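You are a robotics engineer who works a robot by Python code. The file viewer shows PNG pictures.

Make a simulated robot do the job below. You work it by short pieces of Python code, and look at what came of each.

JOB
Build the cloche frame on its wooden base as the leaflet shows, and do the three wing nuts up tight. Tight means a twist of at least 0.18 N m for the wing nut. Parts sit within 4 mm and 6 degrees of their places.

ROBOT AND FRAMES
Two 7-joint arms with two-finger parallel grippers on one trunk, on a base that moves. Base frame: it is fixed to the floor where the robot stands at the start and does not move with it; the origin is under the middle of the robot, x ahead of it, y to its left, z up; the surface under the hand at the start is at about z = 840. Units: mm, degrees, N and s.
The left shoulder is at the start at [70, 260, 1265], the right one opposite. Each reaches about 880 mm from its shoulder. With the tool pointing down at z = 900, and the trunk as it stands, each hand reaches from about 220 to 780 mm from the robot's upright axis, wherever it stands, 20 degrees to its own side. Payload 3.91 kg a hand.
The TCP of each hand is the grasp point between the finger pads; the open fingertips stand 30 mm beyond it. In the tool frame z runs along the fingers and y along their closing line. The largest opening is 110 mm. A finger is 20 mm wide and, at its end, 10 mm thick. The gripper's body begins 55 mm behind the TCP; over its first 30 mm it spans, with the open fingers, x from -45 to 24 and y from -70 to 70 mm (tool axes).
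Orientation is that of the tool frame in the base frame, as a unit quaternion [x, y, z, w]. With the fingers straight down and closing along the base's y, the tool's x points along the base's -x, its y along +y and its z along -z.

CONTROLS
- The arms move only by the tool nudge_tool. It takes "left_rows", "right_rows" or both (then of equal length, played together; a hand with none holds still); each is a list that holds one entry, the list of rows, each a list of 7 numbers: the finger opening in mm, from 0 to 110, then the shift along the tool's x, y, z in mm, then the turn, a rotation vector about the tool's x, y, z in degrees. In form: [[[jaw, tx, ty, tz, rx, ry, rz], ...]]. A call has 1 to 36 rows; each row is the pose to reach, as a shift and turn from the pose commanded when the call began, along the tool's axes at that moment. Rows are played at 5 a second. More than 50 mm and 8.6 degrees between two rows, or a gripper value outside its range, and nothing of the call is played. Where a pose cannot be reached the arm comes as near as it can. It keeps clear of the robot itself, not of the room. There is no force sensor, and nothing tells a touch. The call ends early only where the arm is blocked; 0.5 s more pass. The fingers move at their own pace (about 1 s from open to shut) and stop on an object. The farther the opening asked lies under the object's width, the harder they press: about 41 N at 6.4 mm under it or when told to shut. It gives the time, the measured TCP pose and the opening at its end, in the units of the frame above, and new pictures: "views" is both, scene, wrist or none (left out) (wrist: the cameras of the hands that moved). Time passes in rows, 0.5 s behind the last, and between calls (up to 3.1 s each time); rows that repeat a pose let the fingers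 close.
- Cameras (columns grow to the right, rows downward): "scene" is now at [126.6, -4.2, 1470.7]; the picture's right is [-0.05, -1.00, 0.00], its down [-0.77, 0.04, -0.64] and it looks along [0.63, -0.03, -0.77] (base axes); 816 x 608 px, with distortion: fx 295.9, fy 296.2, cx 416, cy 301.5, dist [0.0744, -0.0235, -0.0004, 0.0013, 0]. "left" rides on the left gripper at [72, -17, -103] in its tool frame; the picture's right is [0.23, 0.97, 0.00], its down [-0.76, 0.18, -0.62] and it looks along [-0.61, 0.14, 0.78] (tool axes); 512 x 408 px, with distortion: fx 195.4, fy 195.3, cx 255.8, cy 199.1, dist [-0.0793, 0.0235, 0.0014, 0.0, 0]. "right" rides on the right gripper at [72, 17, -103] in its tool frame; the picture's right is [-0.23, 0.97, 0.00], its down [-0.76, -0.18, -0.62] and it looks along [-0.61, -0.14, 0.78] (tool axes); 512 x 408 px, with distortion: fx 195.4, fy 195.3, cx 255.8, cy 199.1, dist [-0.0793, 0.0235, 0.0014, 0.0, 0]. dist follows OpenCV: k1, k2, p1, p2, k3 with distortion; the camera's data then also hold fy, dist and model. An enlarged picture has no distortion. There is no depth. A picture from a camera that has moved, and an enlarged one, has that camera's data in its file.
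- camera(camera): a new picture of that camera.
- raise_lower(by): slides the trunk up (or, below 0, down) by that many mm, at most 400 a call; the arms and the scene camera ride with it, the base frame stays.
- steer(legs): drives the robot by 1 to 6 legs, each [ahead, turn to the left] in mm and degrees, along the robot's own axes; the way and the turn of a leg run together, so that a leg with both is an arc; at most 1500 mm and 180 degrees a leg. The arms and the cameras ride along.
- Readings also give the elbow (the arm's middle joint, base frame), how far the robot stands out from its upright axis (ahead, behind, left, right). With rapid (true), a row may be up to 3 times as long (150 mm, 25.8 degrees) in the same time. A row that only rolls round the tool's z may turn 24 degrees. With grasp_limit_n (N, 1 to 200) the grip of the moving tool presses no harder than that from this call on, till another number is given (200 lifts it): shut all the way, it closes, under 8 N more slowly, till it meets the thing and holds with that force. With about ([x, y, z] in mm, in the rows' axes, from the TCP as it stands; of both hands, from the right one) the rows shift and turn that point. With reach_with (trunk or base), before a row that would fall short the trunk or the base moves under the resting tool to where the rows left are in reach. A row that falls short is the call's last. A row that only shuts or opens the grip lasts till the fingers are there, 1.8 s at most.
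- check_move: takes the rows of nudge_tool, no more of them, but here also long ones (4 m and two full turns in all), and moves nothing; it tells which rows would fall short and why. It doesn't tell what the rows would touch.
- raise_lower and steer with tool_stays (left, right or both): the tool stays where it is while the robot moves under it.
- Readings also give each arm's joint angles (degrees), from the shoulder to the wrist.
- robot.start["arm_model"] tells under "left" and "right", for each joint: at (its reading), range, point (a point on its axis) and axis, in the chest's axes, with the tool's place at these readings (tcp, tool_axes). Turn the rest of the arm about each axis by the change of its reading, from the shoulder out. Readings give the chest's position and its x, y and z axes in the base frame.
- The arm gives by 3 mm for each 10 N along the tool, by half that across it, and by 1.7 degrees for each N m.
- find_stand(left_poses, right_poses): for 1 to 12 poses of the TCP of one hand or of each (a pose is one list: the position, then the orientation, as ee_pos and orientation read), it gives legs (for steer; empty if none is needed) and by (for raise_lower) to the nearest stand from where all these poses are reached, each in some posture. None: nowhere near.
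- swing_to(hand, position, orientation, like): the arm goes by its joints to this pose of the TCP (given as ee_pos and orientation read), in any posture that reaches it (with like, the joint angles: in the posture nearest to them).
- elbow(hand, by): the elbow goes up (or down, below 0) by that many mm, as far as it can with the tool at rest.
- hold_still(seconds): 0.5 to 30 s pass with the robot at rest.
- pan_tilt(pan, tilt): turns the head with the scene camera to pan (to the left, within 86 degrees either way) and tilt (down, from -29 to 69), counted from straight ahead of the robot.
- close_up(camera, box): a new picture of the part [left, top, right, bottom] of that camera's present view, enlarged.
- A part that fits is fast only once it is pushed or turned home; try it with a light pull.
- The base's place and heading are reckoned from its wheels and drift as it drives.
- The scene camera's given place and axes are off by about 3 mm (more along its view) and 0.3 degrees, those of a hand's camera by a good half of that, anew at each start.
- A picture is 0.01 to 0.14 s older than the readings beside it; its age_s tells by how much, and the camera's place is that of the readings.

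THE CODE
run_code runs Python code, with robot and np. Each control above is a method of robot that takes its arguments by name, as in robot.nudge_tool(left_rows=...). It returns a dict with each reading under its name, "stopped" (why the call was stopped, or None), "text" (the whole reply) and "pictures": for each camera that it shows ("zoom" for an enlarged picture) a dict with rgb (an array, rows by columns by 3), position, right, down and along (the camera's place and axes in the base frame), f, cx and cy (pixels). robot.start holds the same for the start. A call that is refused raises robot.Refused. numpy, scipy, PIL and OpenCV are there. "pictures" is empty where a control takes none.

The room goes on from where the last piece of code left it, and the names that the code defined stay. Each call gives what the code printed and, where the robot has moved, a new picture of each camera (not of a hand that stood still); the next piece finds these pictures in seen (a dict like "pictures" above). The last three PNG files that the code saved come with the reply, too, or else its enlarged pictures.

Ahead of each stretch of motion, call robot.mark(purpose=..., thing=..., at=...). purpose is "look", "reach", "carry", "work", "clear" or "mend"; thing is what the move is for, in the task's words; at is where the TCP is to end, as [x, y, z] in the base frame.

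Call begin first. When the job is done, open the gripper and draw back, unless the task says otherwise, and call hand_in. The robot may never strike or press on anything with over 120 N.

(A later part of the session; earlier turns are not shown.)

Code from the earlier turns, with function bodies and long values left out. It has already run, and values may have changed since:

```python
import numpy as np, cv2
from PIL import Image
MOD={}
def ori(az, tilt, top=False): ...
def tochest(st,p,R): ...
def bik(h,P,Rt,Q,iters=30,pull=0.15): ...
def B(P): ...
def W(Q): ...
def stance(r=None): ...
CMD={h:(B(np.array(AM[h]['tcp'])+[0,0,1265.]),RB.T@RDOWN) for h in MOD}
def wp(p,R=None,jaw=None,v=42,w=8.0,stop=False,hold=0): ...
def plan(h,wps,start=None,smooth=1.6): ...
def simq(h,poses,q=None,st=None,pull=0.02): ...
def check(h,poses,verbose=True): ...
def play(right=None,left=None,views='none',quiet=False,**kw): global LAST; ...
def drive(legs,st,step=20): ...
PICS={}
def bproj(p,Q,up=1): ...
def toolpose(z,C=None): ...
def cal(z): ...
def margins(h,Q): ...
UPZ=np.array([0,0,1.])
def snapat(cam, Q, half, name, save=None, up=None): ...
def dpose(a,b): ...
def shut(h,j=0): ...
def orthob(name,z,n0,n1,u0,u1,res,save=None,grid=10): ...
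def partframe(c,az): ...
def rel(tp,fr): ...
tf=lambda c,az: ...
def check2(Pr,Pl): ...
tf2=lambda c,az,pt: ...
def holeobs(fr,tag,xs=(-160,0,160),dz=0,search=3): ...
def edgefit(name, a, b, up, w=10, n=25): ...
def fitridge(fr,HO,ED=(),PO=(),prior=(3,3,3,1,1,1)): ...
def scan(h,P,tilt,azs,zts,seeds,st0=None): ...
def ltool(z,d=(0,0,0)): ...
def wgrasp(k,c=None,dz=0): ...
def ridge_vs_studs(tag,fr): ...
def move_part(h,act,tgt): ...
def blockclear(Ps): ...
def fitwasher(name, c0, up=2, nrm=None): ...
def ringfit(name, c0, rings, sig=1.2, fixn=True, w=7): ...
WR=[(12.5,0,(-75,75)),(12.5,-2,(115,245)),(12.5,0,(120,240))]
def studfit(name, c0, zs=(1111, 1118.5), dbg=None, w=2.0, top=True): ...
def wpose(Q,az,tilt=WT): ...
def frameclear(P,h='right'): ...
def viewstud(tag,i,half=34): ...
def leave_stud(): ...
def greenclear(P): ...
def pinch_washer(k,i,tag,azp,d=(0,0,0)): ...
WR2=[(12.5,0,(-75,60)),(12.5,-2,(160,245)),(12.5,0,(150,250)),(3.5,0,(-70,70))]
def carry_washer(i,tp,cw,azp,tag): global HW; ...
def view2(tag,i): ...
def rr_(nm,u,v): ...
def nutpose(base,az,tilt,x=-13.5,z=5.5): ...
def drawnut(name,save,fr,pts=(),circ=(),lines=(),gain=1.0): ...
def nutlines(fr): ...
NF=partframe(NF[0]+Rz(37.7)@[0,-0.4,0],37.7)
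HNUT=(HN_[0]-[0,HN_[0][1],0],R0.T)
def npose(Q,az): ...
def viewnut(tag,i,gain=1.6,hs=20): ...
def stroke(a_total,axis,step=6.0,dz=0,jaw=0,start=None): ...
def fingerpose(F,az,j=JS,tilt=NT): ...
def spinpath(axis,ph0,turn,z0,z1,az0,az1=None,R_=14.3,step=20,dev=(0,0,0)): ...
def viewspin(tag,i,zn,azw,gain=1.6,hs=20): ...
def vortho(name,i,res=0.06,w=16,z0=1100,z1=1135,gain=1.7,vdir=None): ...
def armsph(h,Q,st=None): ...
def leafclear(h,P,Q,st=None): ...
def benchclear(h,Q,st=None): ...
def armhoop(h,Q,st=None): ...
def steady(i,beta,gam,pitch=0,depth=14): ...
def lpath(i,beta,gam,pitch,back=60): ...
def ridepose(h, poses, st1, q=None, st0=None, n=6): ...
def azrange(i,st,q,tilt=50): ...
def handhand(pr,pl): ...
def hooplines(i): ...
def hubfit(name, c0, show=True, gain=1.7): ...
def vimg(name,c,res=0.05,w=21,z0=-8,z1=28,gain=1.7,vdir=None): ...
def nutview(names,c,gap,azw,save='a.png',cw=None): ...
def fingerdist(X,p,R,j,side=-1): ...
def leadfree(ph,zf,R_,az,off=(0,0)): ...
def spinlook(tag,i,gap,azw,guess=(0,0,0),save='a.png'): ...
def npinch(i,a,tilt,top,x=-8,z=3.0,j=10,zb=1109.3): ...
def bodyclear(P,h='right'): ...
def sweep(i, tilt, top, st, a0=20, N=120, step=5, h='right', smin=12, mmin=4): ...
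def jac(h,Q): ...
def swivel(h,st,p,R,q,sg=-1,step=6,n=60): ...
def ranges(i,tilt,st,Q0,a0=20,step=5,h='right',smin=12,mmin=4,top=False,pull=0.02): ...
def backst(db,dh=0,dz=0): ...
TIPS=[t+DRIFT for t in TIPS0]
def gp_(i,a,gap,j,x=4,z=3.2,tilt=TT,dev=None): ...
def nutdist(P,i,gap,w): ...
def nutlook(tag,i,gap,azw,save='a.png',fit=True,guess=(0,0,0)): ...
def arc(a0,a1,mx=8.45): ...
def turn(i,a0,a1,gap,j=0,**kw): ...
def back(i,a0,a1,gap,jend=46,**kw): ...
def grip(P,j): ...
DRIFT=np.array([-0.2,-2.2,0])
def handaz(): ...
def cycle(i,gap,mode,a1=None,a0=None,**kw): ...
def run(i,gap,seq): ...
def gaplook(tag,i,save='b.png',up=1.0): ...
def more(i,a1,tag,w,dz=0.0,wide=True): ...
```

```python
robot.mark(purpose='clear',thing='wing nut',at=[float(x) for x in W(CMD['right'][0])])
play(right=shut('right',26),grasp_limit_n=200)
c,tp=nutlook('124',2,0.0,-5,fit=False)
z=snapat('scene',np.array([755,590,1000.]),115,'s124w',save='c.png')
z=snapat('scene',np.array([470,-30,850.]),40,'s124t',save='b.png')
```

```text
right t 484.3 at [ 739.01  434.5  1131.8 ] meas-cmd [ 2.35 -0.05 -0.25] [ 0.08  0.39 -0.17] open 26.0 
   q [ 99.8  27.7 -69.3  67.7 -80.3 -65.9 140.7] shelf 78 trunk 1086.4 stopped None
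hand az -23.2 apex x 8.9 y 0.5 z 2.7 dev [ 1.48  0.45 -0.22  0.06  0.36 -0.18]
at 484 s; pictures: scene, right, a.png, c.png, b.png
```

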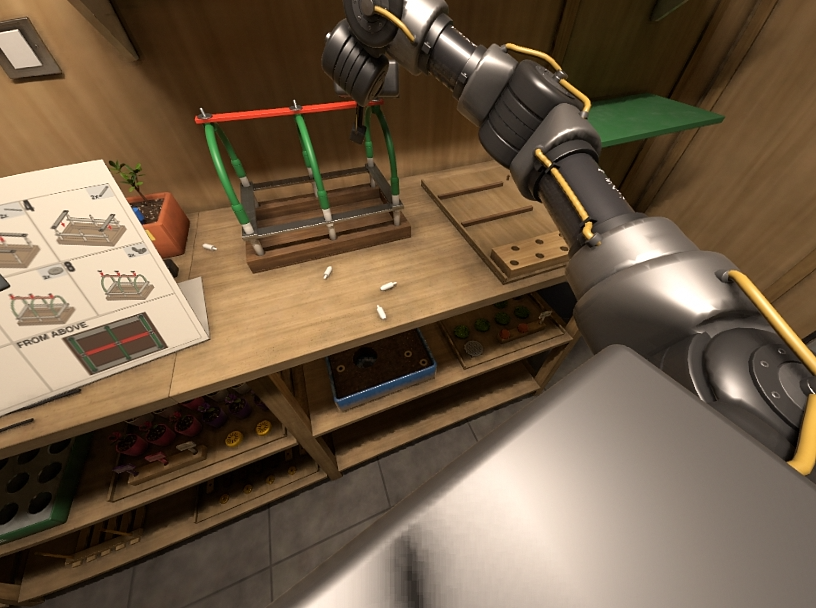

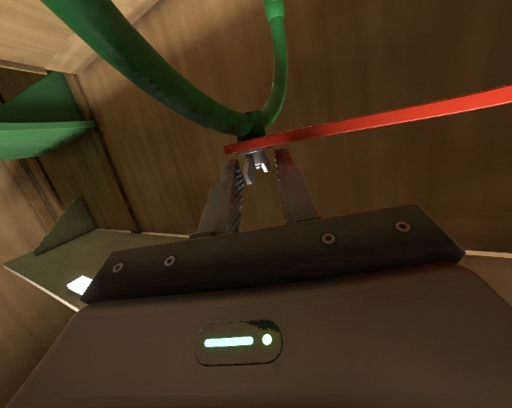

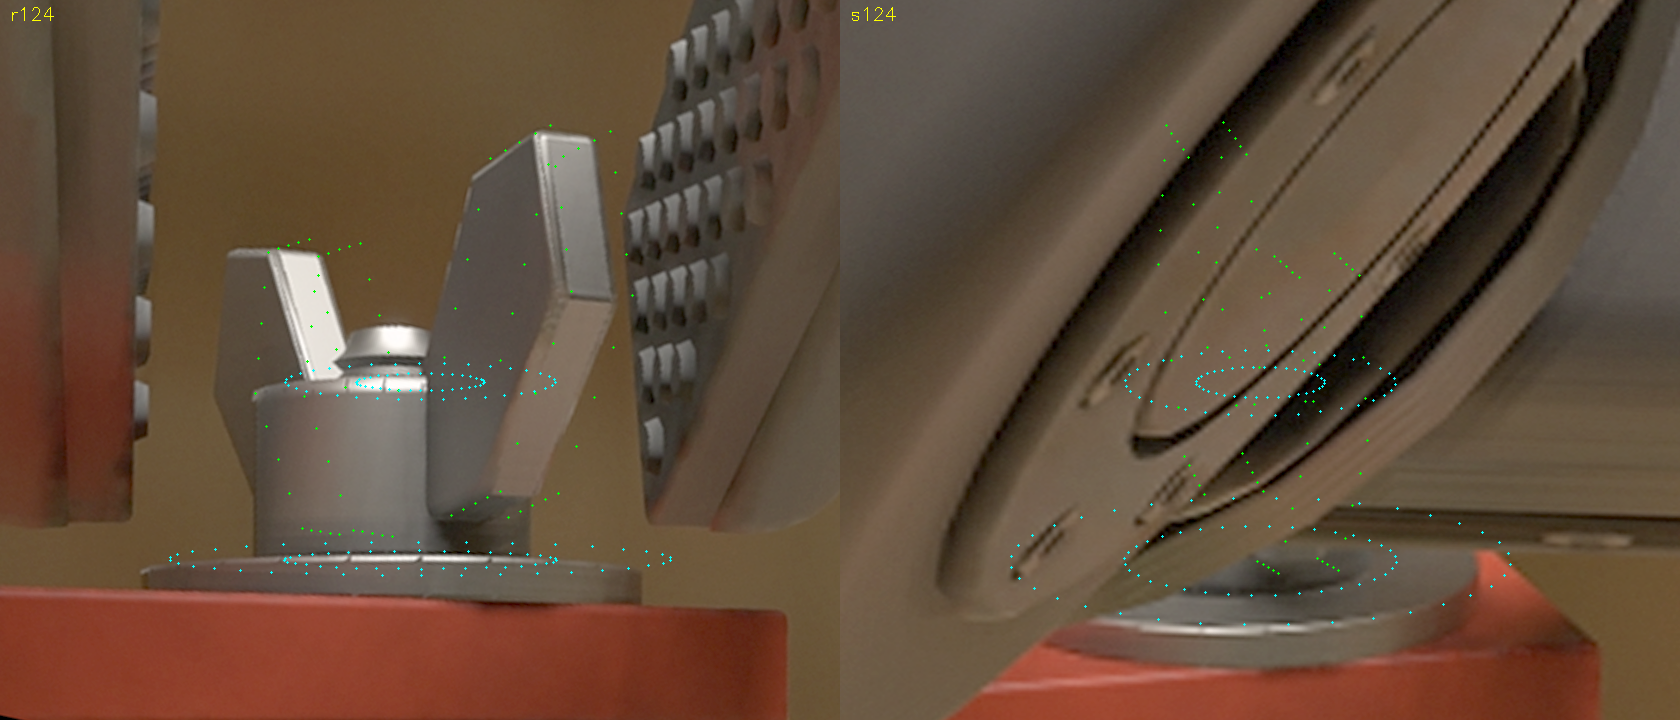

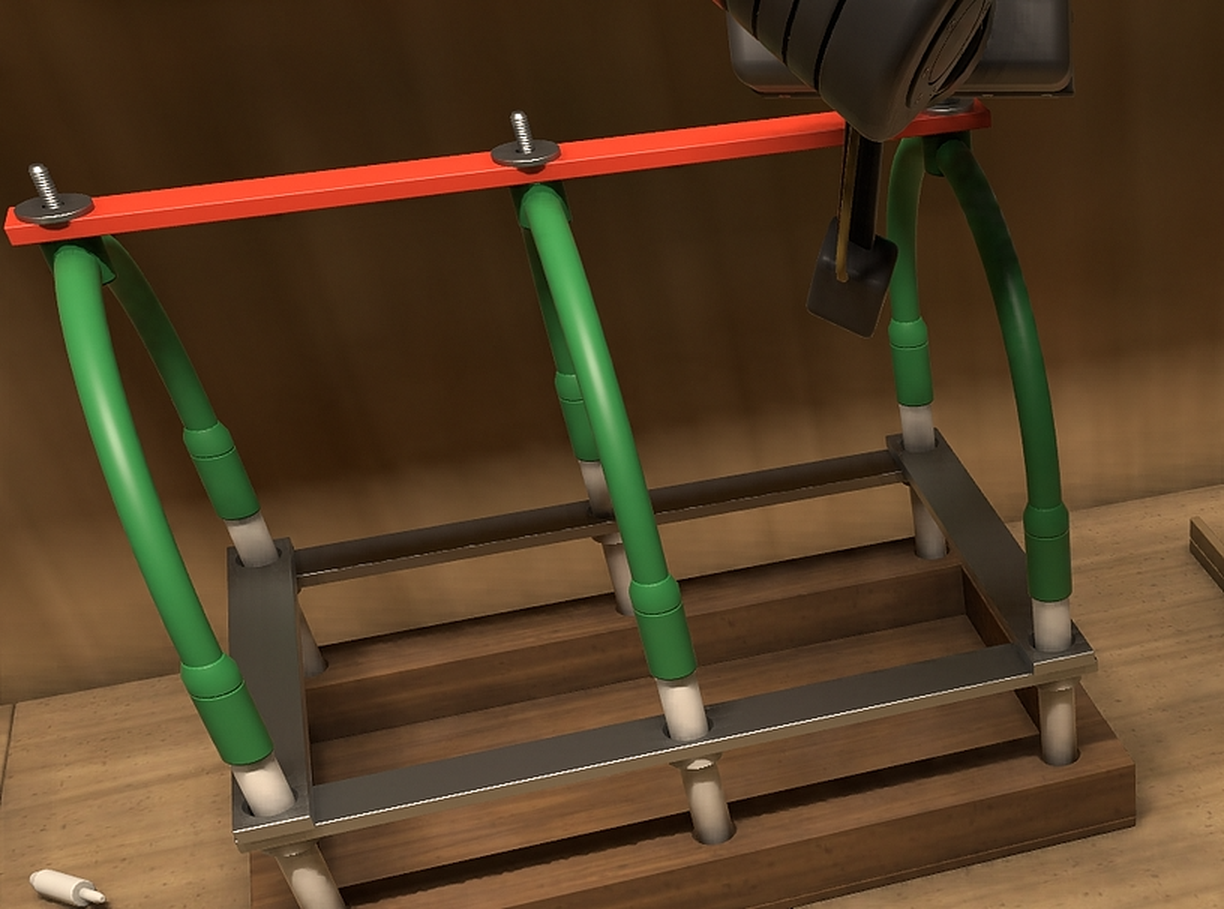

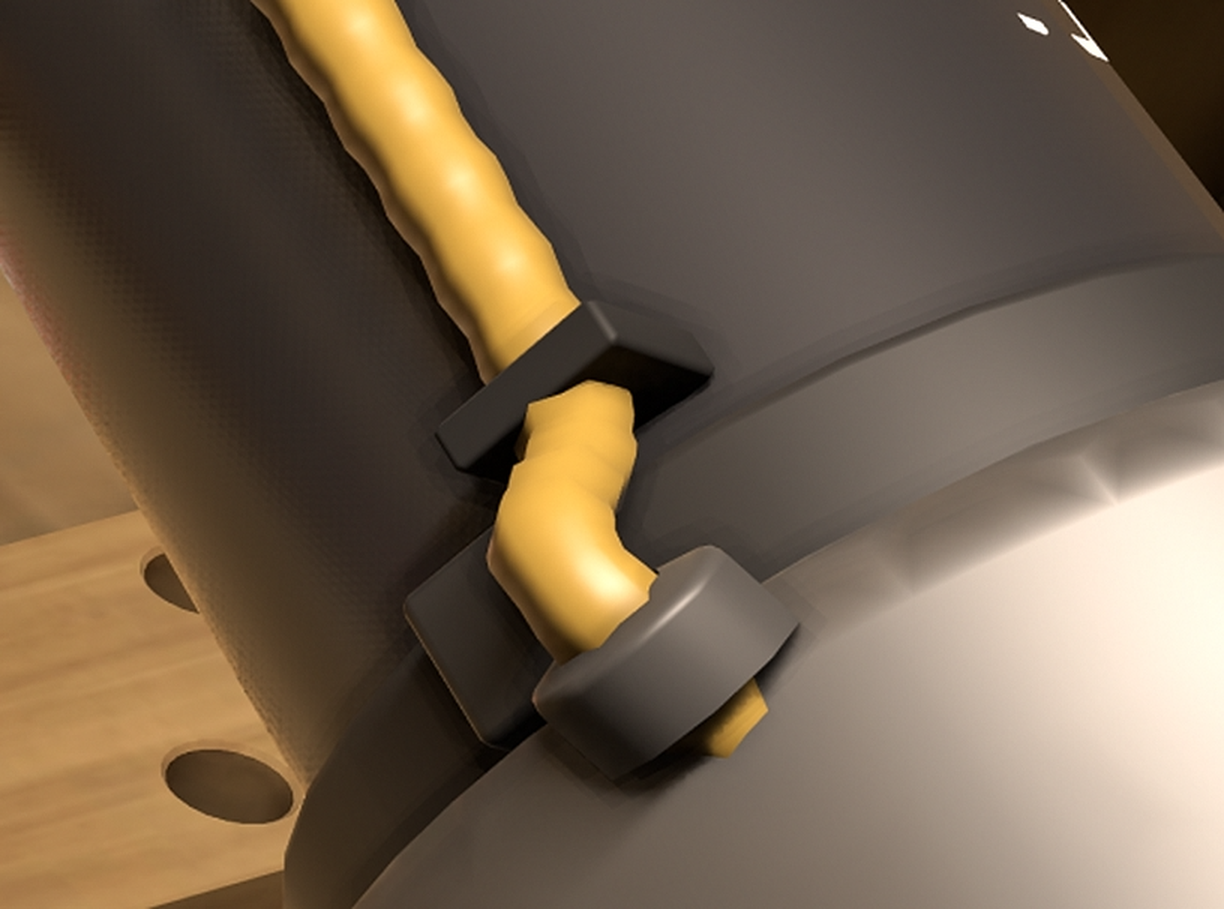

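```python
print(NF, WR, WR2)
print([k for k in PICS if PICS[k]['t']>300 and PICS[k]['t']<326])
NC=np.array([417,-63,849.])+DRIFT
p,R=CMD['right']
for az in(0,-15,15):
    pg,Rg=nutpose(NC,az,50,x=-13.5,z=4.8); pre=pg-Rg[:,2]*22+UPZ*22
    P=plan('right',[wp(p-R[:,2]*16+UPZ*14,v=14),wp([650,390,1165],ori(-15,62),v=44),wp([450,40,1000],ori(az,52),20,v=46),wp(pre,Rg,18,v=36)])
    Q,E,S=simq('right',P+[(pg,Rg,12)]); print(az,len(P),E.max(),S.min(),margins('right',Q).round(),Q[-1].round(),'bench',benchclear('right',Q).min().round(),frameclear(P)[:6],nutdist(P[:4],2,0,-2).round(1))
    check('right',P+[(pg,Rg,12)])
```

```text
(array([794.14, 152.48, 848.8 ]), array([[ 0.79, -0.61,  0.  ],
       [ 0.61,  0.79,  0.  ],
       [ 0.  ,  0.  ,  1.  ]])) [(12.5, 0, (-75, 75)), (12.5, -2, (115, 245)), (12.5, 0, (120, 240))] [(12.5, 0, (-75, 60)), (12.5, -2, (160, 245)), (12.5, 0, (150, 250)), (3.5, 0, (-70, 70))]
['r80', 'r81', 'r82', 'r83', 's83', 'r84', 's84', 'r85', 'r86', 's86a', 's86b', 'r87', 's87', 'r88', 's88', 'r89', 's89', 'r90', 's90', 'l90', 'r91', 's91']
0 19 2.2978301027849683e-07 73.38615913017512 [37. 31. 41. 30.  0. 49. 10.] [ 127.  116. -105.   84.  -60.    1.   66.] bench 49.0 [8, 8, 21, 46, 66, 91] [ 5.3  7.2  7.  38.5]
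right 20 rows | every row is in reach | sim err 0.0 shelf min 73 at 2 q [ 127.  116. -105.   84.  -60.    1.   66.]
-15 19 3.233666723884077e-07 73.08808591104511 [31. 27. 35. 28.  0. 49. 10.] [ 134.  120. -108.   95.  -62.  -17.   81.] bench 40.0 [8, 8, 20, 46, 65, 89] [ 5.3  7.   6.4 36.6]
right 20 rows | every row is in reach | sim err 0.0 shelf min 73 at 2 q [ 134.  120. -108.   95.  -62.  -17.   81.]
15 20 5.782549529905763e-07 72.59017860178822 [41. 38. 43. 32.  0. 49. 10.] [ 119.  109. -104.   69.  -62.   21.   50.] bench 40.0 [8, 8, 18, 44, 62, 84] [ 5.3  6.6  5.9 32.5]
right 21 rows | every row is in reach | sim err 0.0 shelf min 73 at 2 q [ 119.  109. -104.   69.  -62.   21.   50.]
at 484 s; pictures: scene
```

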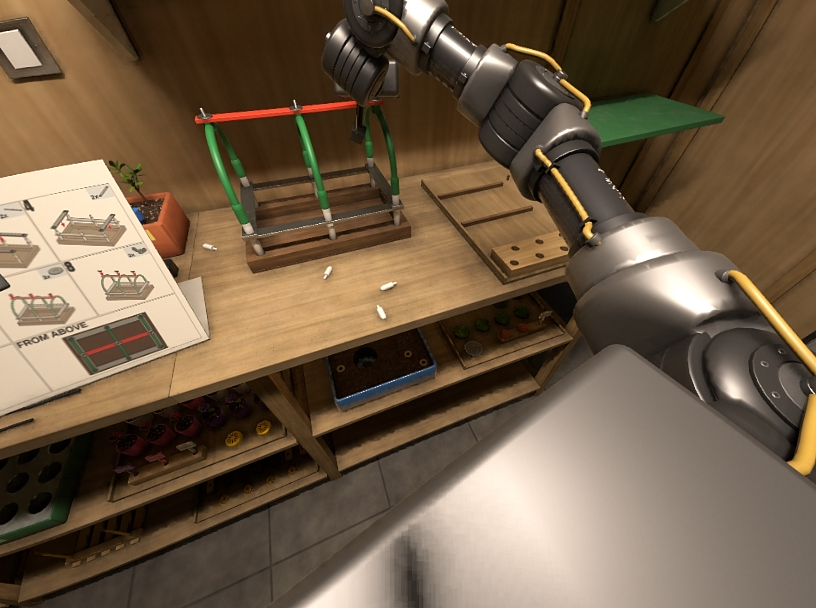

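```python
hits=[]
for k,z in PICS.items():
    try:
        p=cal(k); uv=bproj(p,np.array([417,-63,858.]))[0]; H_,W_=p['rgb'].shape[:2]; d=W(np.array([417,-63,858.]))-p['position']
        if 10<uv[0]<W_-10 and 10<uv[1]<H_-10 and d@p['along']>0: hits.append((round(p['f']/(d@p['along']),1),k,z['t']))
    except Exception as e: pass
hits.sort(reverse=True); print(hits)
ims=[orthob(k,864,370,520,-110,20,0.25) for f,k,t in hits[:3]]; Image.fromarray(np.hstack(ims)).save('a.png')
```

```text
[(np.float64(4.1), 's124t', 484.3), (np.float64(2.8), 's_near', 0.0), (np.float64(2.6), 's3', 24.4), (np.float64(0.8), 's_floor', 0.0), (np.float64(0.4), 'sfull', 188.8), (np.float64(0.4), 's99f', 338.1)]
at 484 s; pictures: a.png
```

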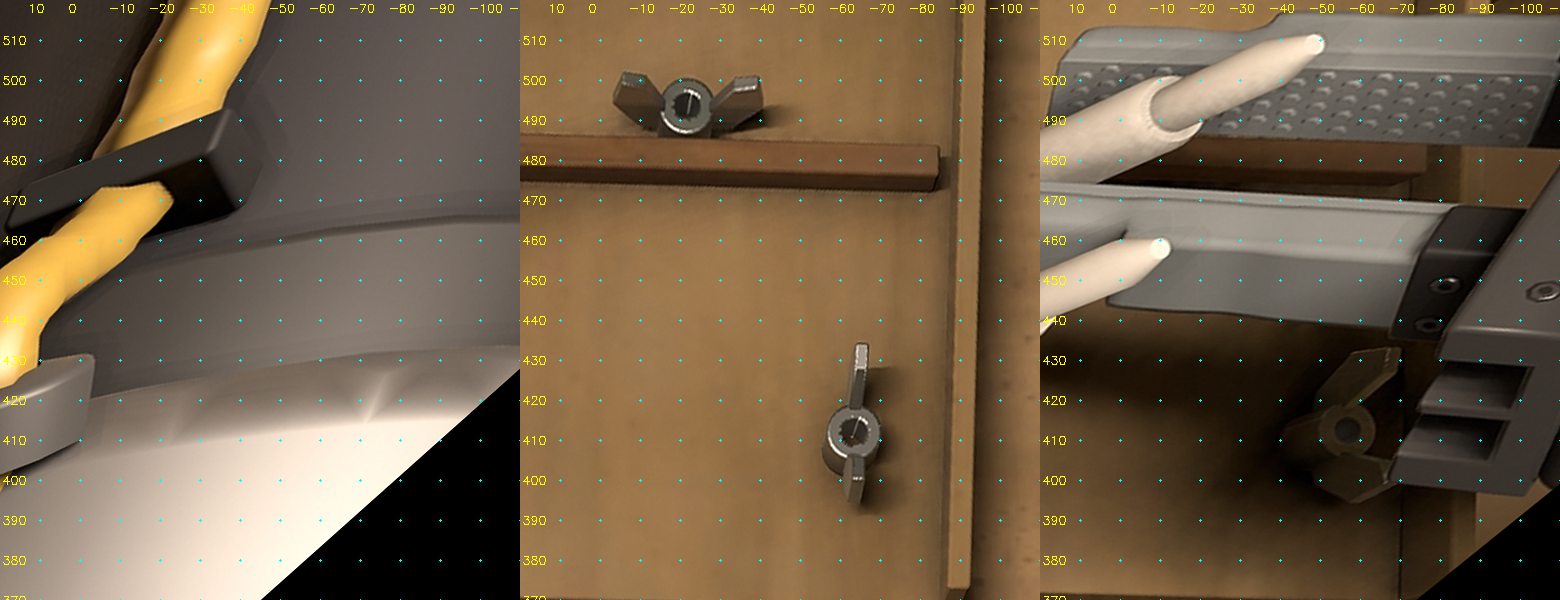

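```python
NC=np.array([415,-64,849.])+DRIFT; az=-3
p,R=CMD['right']; pg,Rg=nutpose(NC,az,50,x=-13.5,z=4.8); pre=pg-Rg[:,2]*20+UPZ*16
P=plan('right',[wp(p-R[:,2]*16+UPZ*14,v=14),wp([650,390,1165],ori(-13,62),v=44),wp([445,35,990],ori(az,52),20,v=46),wp(pre,Rg,18,v=36)])
print(blockclear(P).min())
robot.mark(purpose='reach',thing='wing nut',at=[float(x) for x in W(pg)])
play(right=P)
z=snapat('right',NC+UPZ*8,45,'r125'); tp=toolpose(z); print('dev',dpose(tp,CMD['right']).round(2))
snapat('scene',NC+UPZ*8,20,'s125'); nutview(['r125','s125'],NC,0,az)
z=snapat('scene',np.array([755,590,1000.]),115,'s125w',save='c.png')
```

```text
82.0
right t 488.9 at [371.23 -61.49 908.4 ] meas-cmd [ 1.74  2.34 -1.2 ] [ 0.46  0.35 -0.19] open 18.2 
   q [127.  117.6 -97.9  89.  -67.   -2.7  70.9] shelf 452 trunk 1085.2 stopped None
dev [ 1.33  1.53 -1.6   0.43  0.3  -0.11]
at 489 s; pictures: scene, right, a.png, c.png
```

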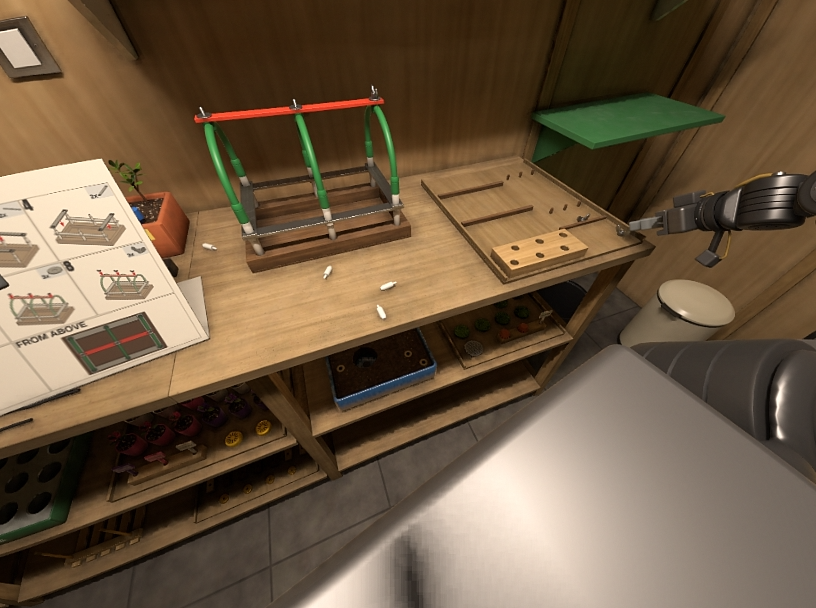

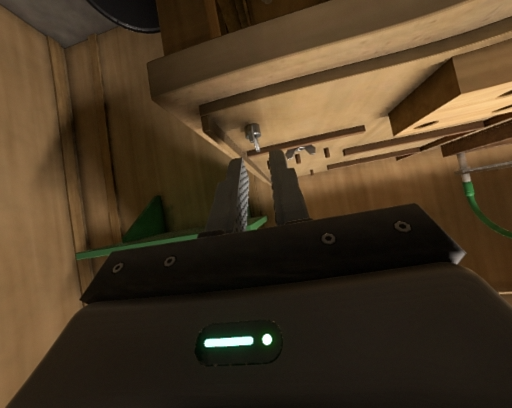

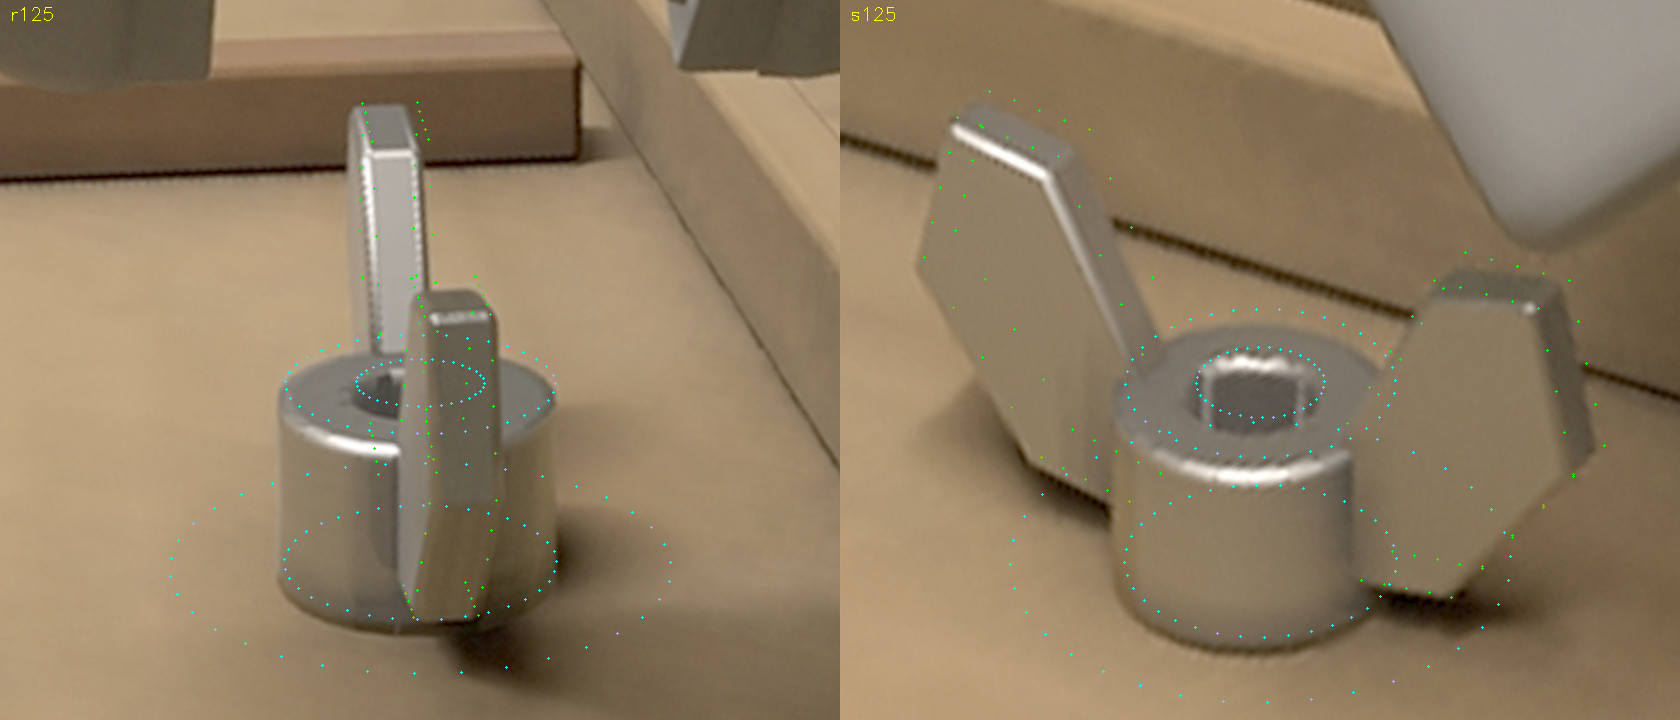

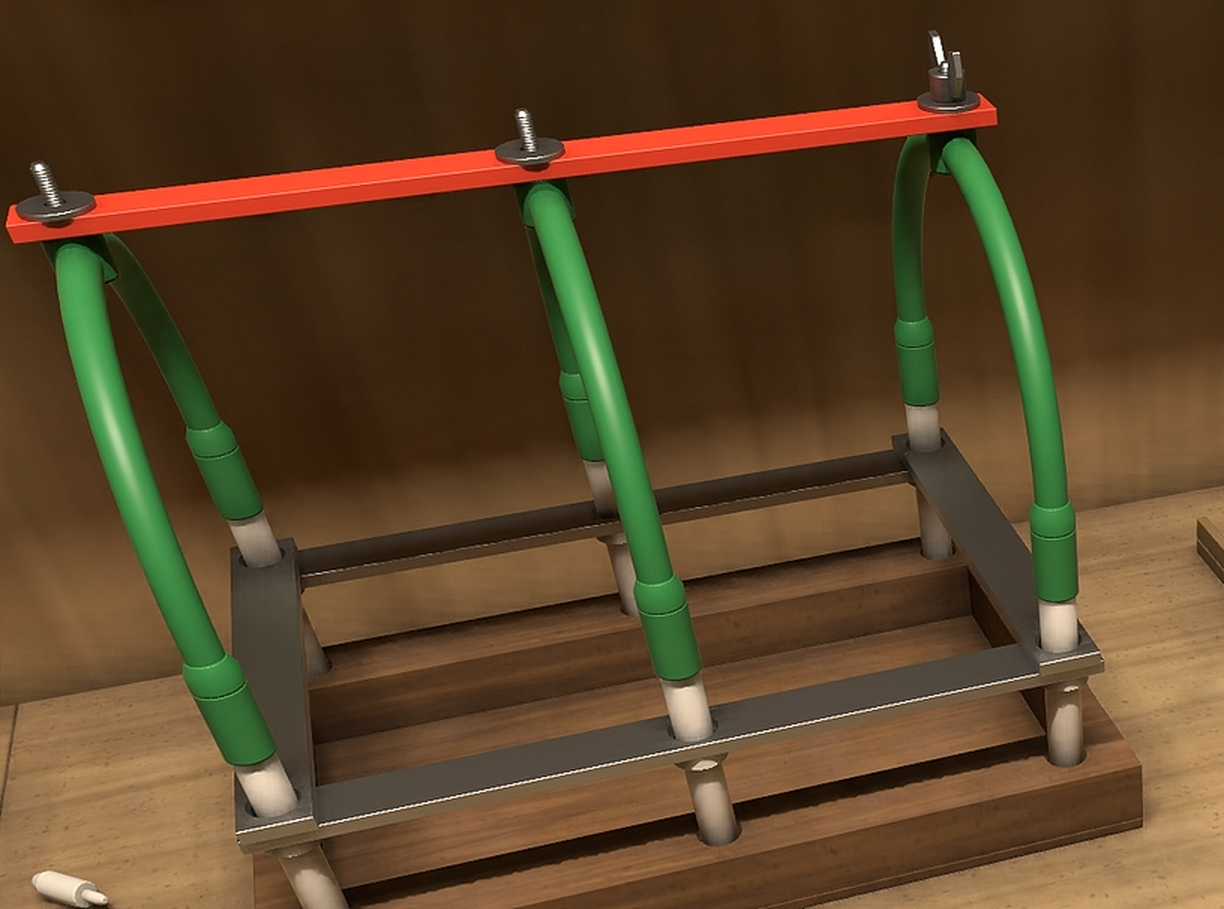

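```python
NC=np.array([414.9,-66.0,848.4]); az=0
pg,Rg=nutpose(NC,az,50,x=-13.5,z=4.8); d=np.array([1.4,1.6,-1.0])
P=plan('right',[wp(pg-d-Rg[:,2]*6+UPZ*5,Rg,16,v=14),wp(pg-d,Rg,12,v=6)])
play(right=P)
z=snapat('right',NC+UPZ*8,40,'r126'); tp=toolpose(z); print('apex',(tp[0]+tp[1]@[10,0,30]-NC).round(2),'dev',dpose(tp,CMD['right']).round(2))
snapat('scene',NC+UPZ*8,20,'s126'); nutview(['r126','s126'],NC,0,az)
```

```text
right t 490.0 at [383.9  -65.33 880.9 ] meas-cmd [ 0.46  2.27 -0.24] [ 0.31 -0.05  0.04] open 12.3 
   q [ 127.9  116.6 -104.5   84.2  -61.8    1.4   65.6] shelf 464 trunk 1085.2 stopped None
apex [-14.43   0.24   5.12] dev [ 0.48  1.65 -0.67  0.35  0.02  0.05]
at 490 s; pictures: scene, right, a.png
```

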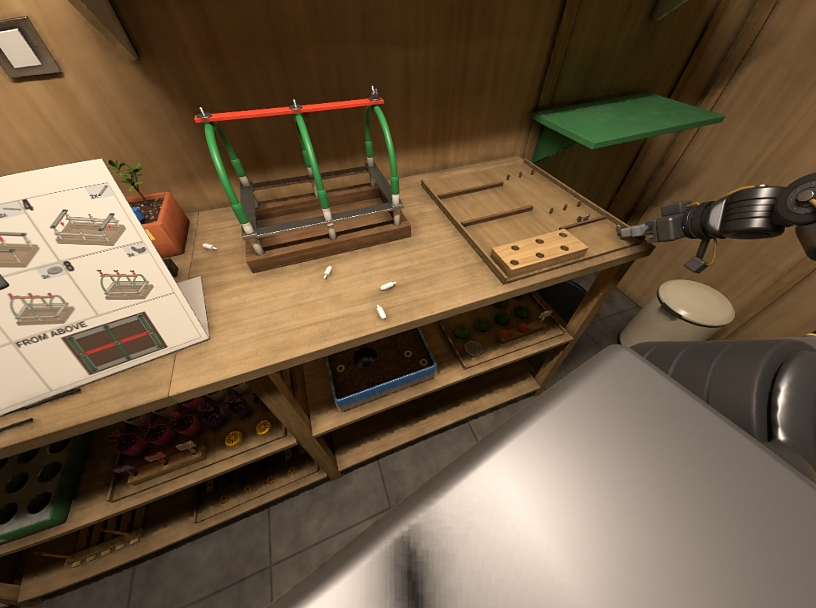

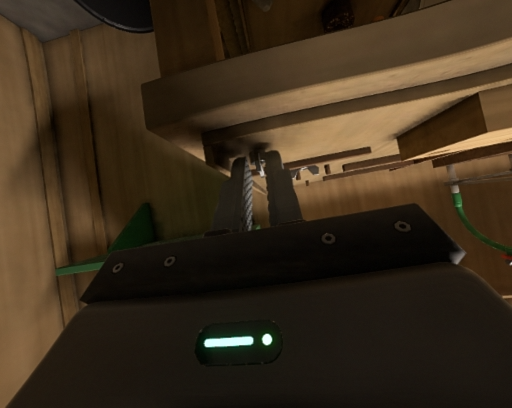

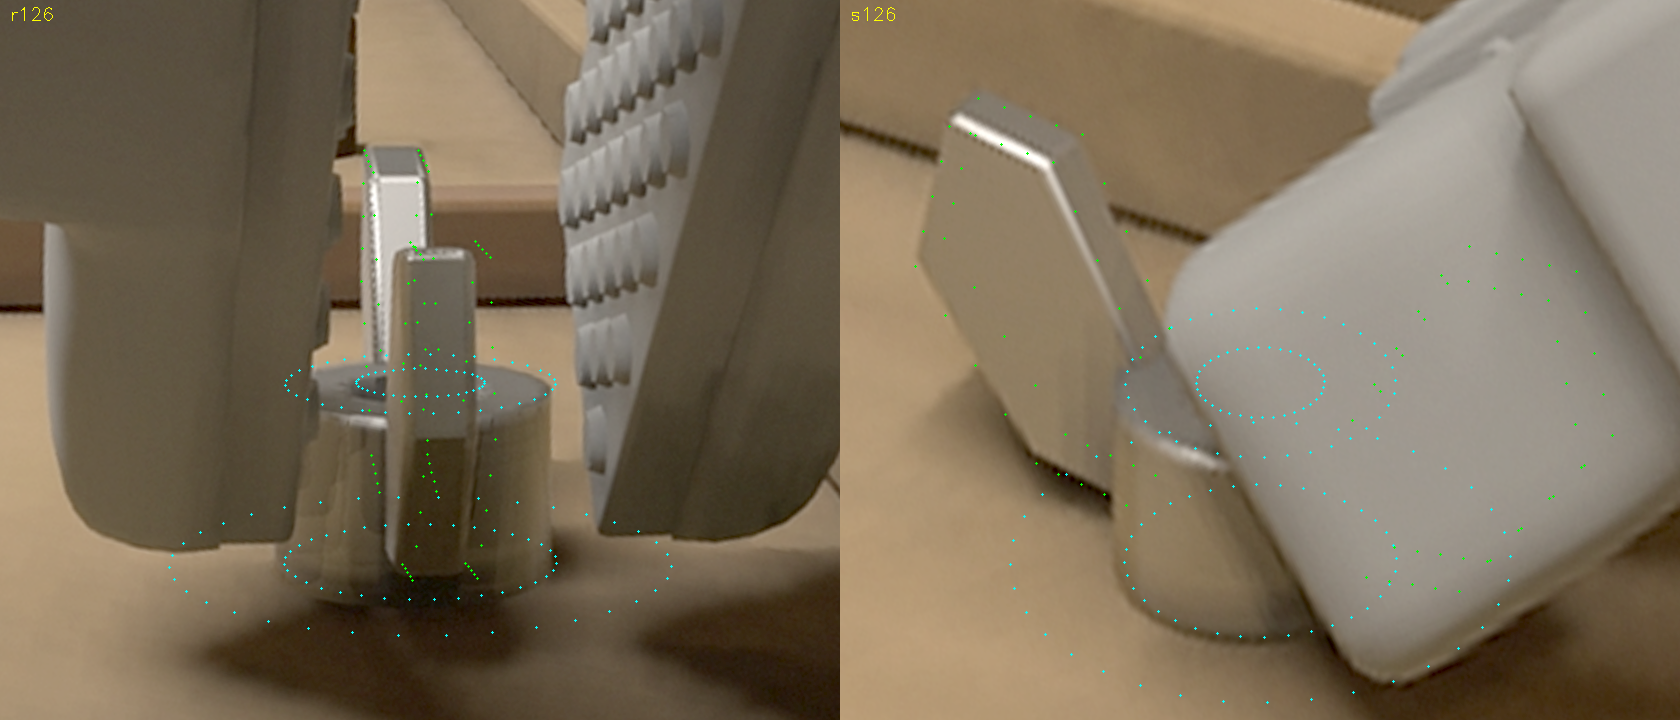

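```python
play(right=shut('right',0))
z=snapat('right',NC+UPZ*8,40,'r127'); tp=toolpose(z); snapat('scene',NC+UPZ*8,20,'s127')
NCc=NC+[0.4,0.2,0]; nutview(['r127','s127'],NCc,0,0)
HN1=HNUT; HNUT=rel(tp,partframe(NCc,0)); print(HNUT[0].round(2),HN1[0].round(2)); HNUT=(HNUT[0]*[1,0,1],HN1[1])
def carrynut(i,az,hover=7):
    p,R=CMD['right']; pt,Rt=npose(TIPS[i]+UPZ*hover,az)
    return plan('right',[wp(p+UPZ*30-R[:,2]*6,v=20),wp([440,40,1030],ori(10,50),v=48),wp(pt+[-90,-110,8],ori(az-6,50),v=48),wp(pt+[-20,-20,2],Rt,v=34),wp(pt,Rt,v=14)])
for az in(40,44):
    P=carrynut(1,az); pt,Rt=npose(TIPS[1]-UPZ*8,az); St=stroke(-(az+27),TIPS[1],step=7.5,start=(pt,Rt))
    Q,E,S=simq('right',P+[(pt,Rt,0)]+St); print(az,len(P),E.max().round(1),S.round()[len(P)-4:],margins('right',Q).round(),Q[len(P)].round(),Q[-1].round(),frameclear(P)[-8:],bodyclear(St).round())
    C=[gp_(1,a,3,46,x=8) for a in np.r_[arc(-27,66),arc(66,-27)]]; Q2,E2,S2=simq('right',plan('right',[wp(*C[0])],start=St[-1][:2])+C,Q[-1]); print('  cyc',E2.max().round(1),S2.min().round(),margins('right',Q2).round(),bodyclear(C).min().round())
    check('right',P+[(pt,Rt,0)]+St[:36-len(P)-1])
```

```text
right t 490.8 at [384.07 -65.48 880.7 ] meas-cmd [ 0.62  2.12 -0.44] [ 0.31 -0.05  0.04] open 2.1 
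   q [ 127.9  116.5 -104.5   84.2  -61.8    1.4   65.5] shelf 463 trunk 1085.2 stopped None
[ 4.67 -0.08 44.4 ] [ 4.51  0.   44.15]
40 23 0.2 [26. 27. 22. 19. 22. 31. 41. 43. 44. 47. 51. 47. 44. 43. 43.] [43. 13. 44.  1.  5. 53. 31.] [114.  24. -91.  50. -60.  12.  94.] [111.  -9. -58.   4. -65. -62. 114.] [60, 62, 56, 40, 30, 27, 22, 19] [59. 64. 69. 73. 74. 74. 74. 73. 70. 68.]
  cyc 0.0 39.0 [59. 15. 54.  7.  6. 49. 22.] 11.0
right 34 rows | every row is in reach | sim err 0.2 shelf min 19 at 22 q [111.  -9. -58.   4. -65. -62. 114.]
44 23 0.1 [26. 21. 13. 10. 13. 23. 34. 43. 43. 45. 48. 51. 47. 44. 43. 43.] [43. 13. 44.  1.  5. 53. 32.] [114.  24. -92.  46. -60.  17.  89.] [111.  -9. -58.   4. -65. -62. 114.] [59, 61, 55, 39, 29, 27, 22, 19] [56. 60. 66. 70. 74. 74. 74. 74. 73. 70. 68.]
  cyc 0.0 39.0 [59. 15. 54.  7.  6. 49. 22.] 11.0
right 35 rows | every row is in reach | sim err 0.1 shelf min 10 at 22 q [111.  -9. -58.   4. -65. -62. 114.]
at 491 s; pictures: scene, right, a.png
```

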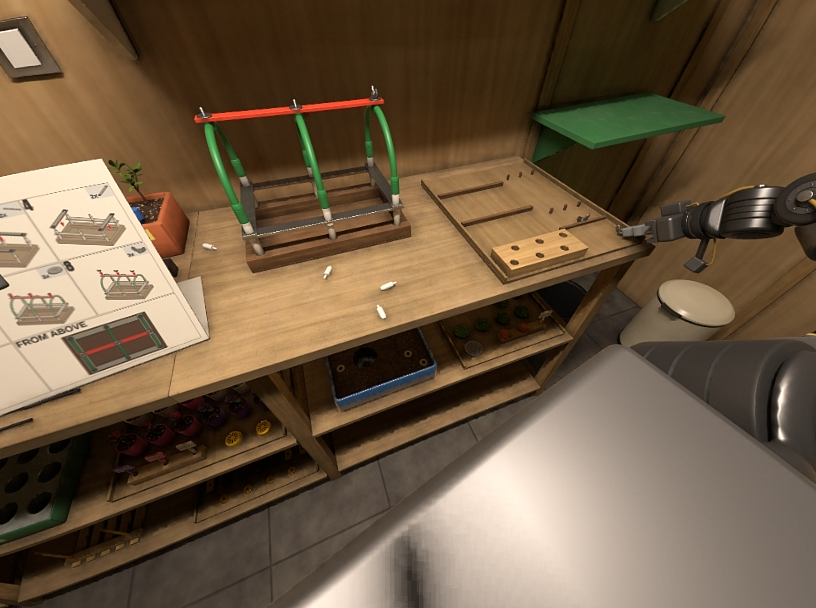

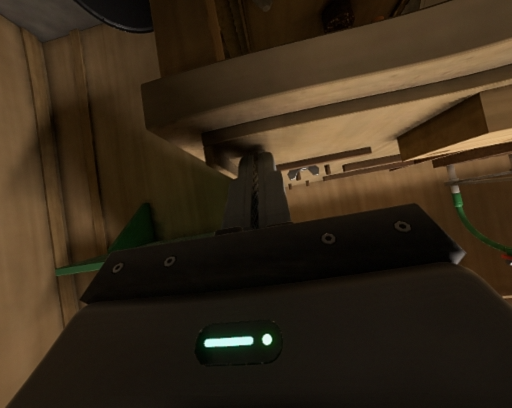

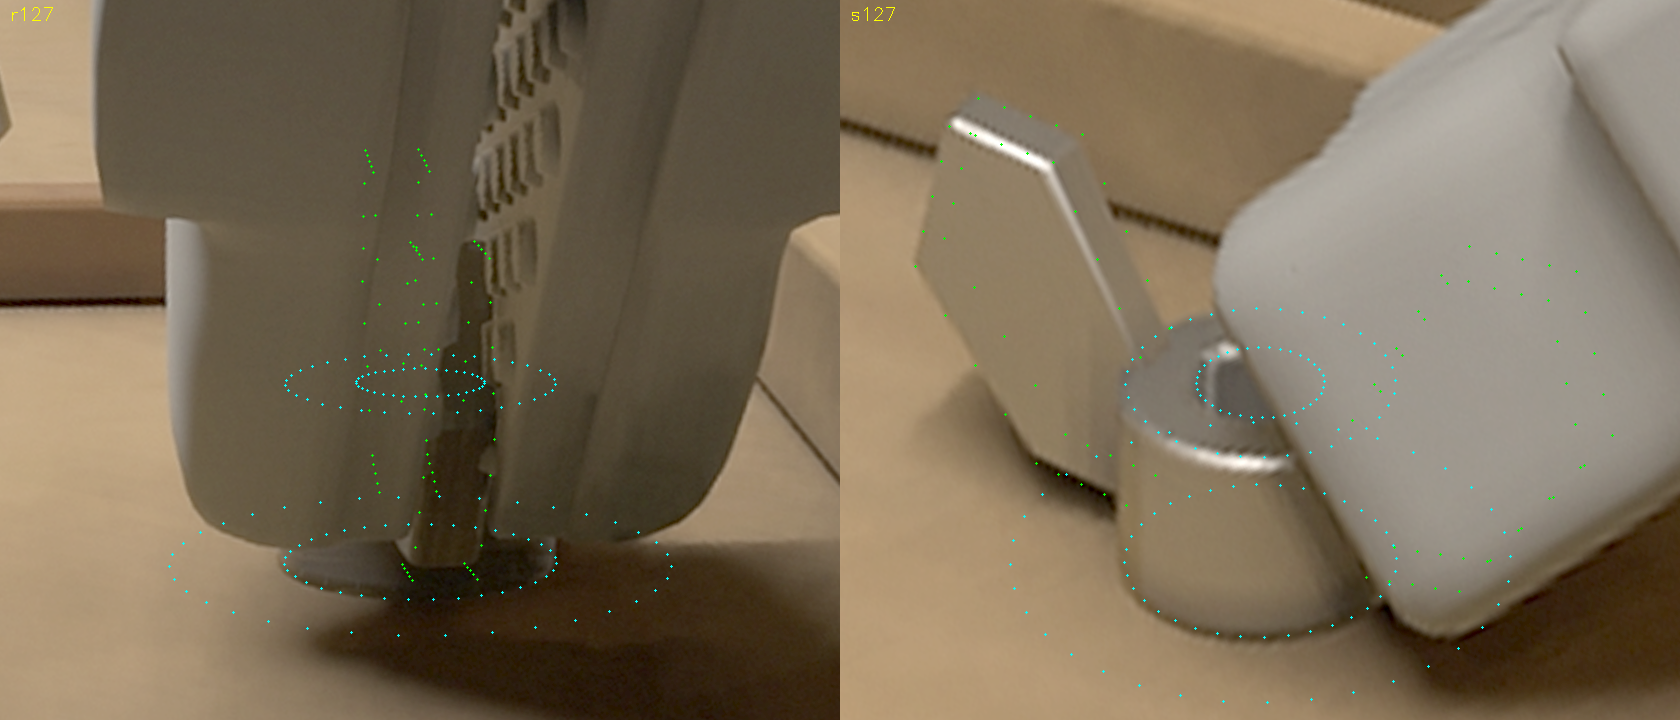

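```python
s1=stance()
def movedst(f,dh,dz=0,s=None):
    s=s or s1; e=drive([[f,dh]],s)[-1]; return (e[0],e[1],e[2],s[3]+dz)
def evalcyc(i,st,q,ahi,alo,tilt=70,ncyc=2):
    C=[gp_(i,a,1.5,46,x=8,tilt=tilt) for a in np.r_[arc(20,ahi),np.tile(np.r_[arc(ahi,alo),arc(alo,ahi)],ncyc)]]
    Q,E,S=simq('right',C,q,st); m=MOD['right']; mg=np.minimum(Q-m['lo'],m['hi']-Q).min(0)
    return E.max(),S.min(),mg,Q
print([(a,bodyclear([gp_(1,a,0.6,46,x=8)]).round()[0],bodyclear([gp_(1,a,0.6,46,x=8,tilt=66)]).round()[0]) for a in(66,62,58,54,50,-30,-36,-42)])
q0=[119,30,-105,80,-40,-18,125]
for f,dh in((0,0),(40,0),(0,10),(30,10),(0,18),(-30,18),(0,25),(-30,25)):
    st=movedst(f,dh); out=[]
    for i in(1,0):
        P=gp_(i,20,1.5,46,x=8); pc,Rc=tochest(st,P[0],P[1]); q=bik('right',pc[None],Rc[None],np.array([q0],float),iters=25,pull=.02)[0][0]
        for ahi,alo in((62,-30),(55,-37)):
            e,s,mg,Q=evalcyc(i,st,q,ahi,alo,ncyc=1); out.append('i%d %d: E%.0f S%.0f J2 %.0f J4 %.0f J5 %.0f J7 %.0f'%(i,ahi,e,s,mg[1],mg[3],mg[4],mg[6]))
    print(f,dh,' | '.join(out))
```

```text
[(66, np.float64(9.0), np.float64(14.0)), (62, np.float64(15.0), np.float64(21.0)), (58, np.float64(19.0), np.float64(25.0)), (54, np.float64(19.0), np.float64(25.0)), (50, np.float64(19.0), np.float64(25.0)), (-30, np.float64(34.0), np.float64(36.0)), (-36, np.float64(27.0), np.float64(31.0)), (-42, np.float64(21.0), np.float64(27.0))]
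0 0 i1 62: E0 S43 J2 19 J4 28 J5 7 J7 21 | i1 55: E0 S51 J2 10 J4 6 J5 7 J7 16 | i0 62: E47 S44 J2 0 J4 3 J5 27 J7 30 | i0 55: E63 S52 J2 0 J4 0 J5 27 J7 23
40 0 i1 62: E23 S43 J2 21 J4 46 J5 0 J7 0 | i1 55: E25 S52 J2 12 J4 31 J5 0 J7 0 | i0 62: E0 S41 J2 0 J4 8 J5 14 J7 26 | i0 55: E53 S53 J2 0 J4 8 J5 14 J7 26
0 10 i1 62: E31 S43 J2 33 J4 50 J5 0 J7 0 | i1 55: E35 S51 J2 26 J4 36 J5 0 J7 0 | i0 62: E0 S44 J2 8 J4 3 J5 11 J7 22 | i0 55: E1 S51 J2 8 J4 2 J5 11 J7 23
30 10 i1 62: E78 S43 J2 36 J4 46 J5 0 J7 0 | i1 55: E99 S51 J2 9 J4 46 J5 0 J7 0 | i0 62: E0 S39 J2 5 J4 2 J5 0 J7 3 | i0 55: E5 S46 J2 6 J4 1 J5 0 J7 7
0 18 i1 62: E76 S43 J2 45 J4 46 J5 0 J7 0 | i1 55: E95 S20 J2 18 J4 42 J5 0 J7 0 | i0 62: E412 S-34 J2 2 J4 0 J5 0 J7 0 | i0 55: E6 S47 J2 14 J4 0 J5 0 J7 0
-30 18 i1 62: E35 S43 J2 43 J4 53 J5 0 J7 0 | i1 55: E43 S51 J2 36 J4 39 J5 0 J7 0 | i0 62: E0 S43 J2 17 J4 3 J5 8 J7 20 | i0 55: E0 S51 J2 16 J4 2 J5 9 J7 21
0 25 i1 62: E92 S43 J2 53 J4 40 J5 0 J7 0 | i1 55: E116 S51 J2 48 J4 40 J5 0 J7 0 | i0 62: E73 S37 J2 29 J4 30 J5 0 J7 0 | i0 55: E361 S-45 J2 7 J4 0 J5 0 J7 0
-30 25 i1 62: E69 S43 J2 53 J4 46 J5 0 J7 0 | i1 55: E116 S32 J2 27 J4 46 J5 0 J7 0 | i0 62: E1 S41 J2 21 J4 13 J5 0 J7 0 | i0 55: E12 S49 J2 21 J4 0 J5 0 J7 0
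at 491 s; pictures: none, as the robot has not moved
```

```python
P=carrynut(1,40)
robot.mark(purpose='carry',thing='wing nut',at=[float(x) for x in W(npose(TIPS[1]-UPZ*8,40)[0])])
play(right=P)
tp=viewnut('128',1,hs=16)
```

```text
right t 495.9 at [ 732.99  571.56 1160.5 ] meas-cmd [1.21 2.46 0.38] [ 0.09  0.22 -0.22] open 2.1 
   q [113.8  22.5 -87.   44.8 -63.8  11.   90. ] shelf 18 trunk 1087.2 stopped None
nut-tip [0.55 1.88 7.9 ] az 39.8 dev [ 0.62  1.9   0.96  0.12  0.24 -0.2 ]
at 496 s; pictures: scene, right, a.png, b.png
```

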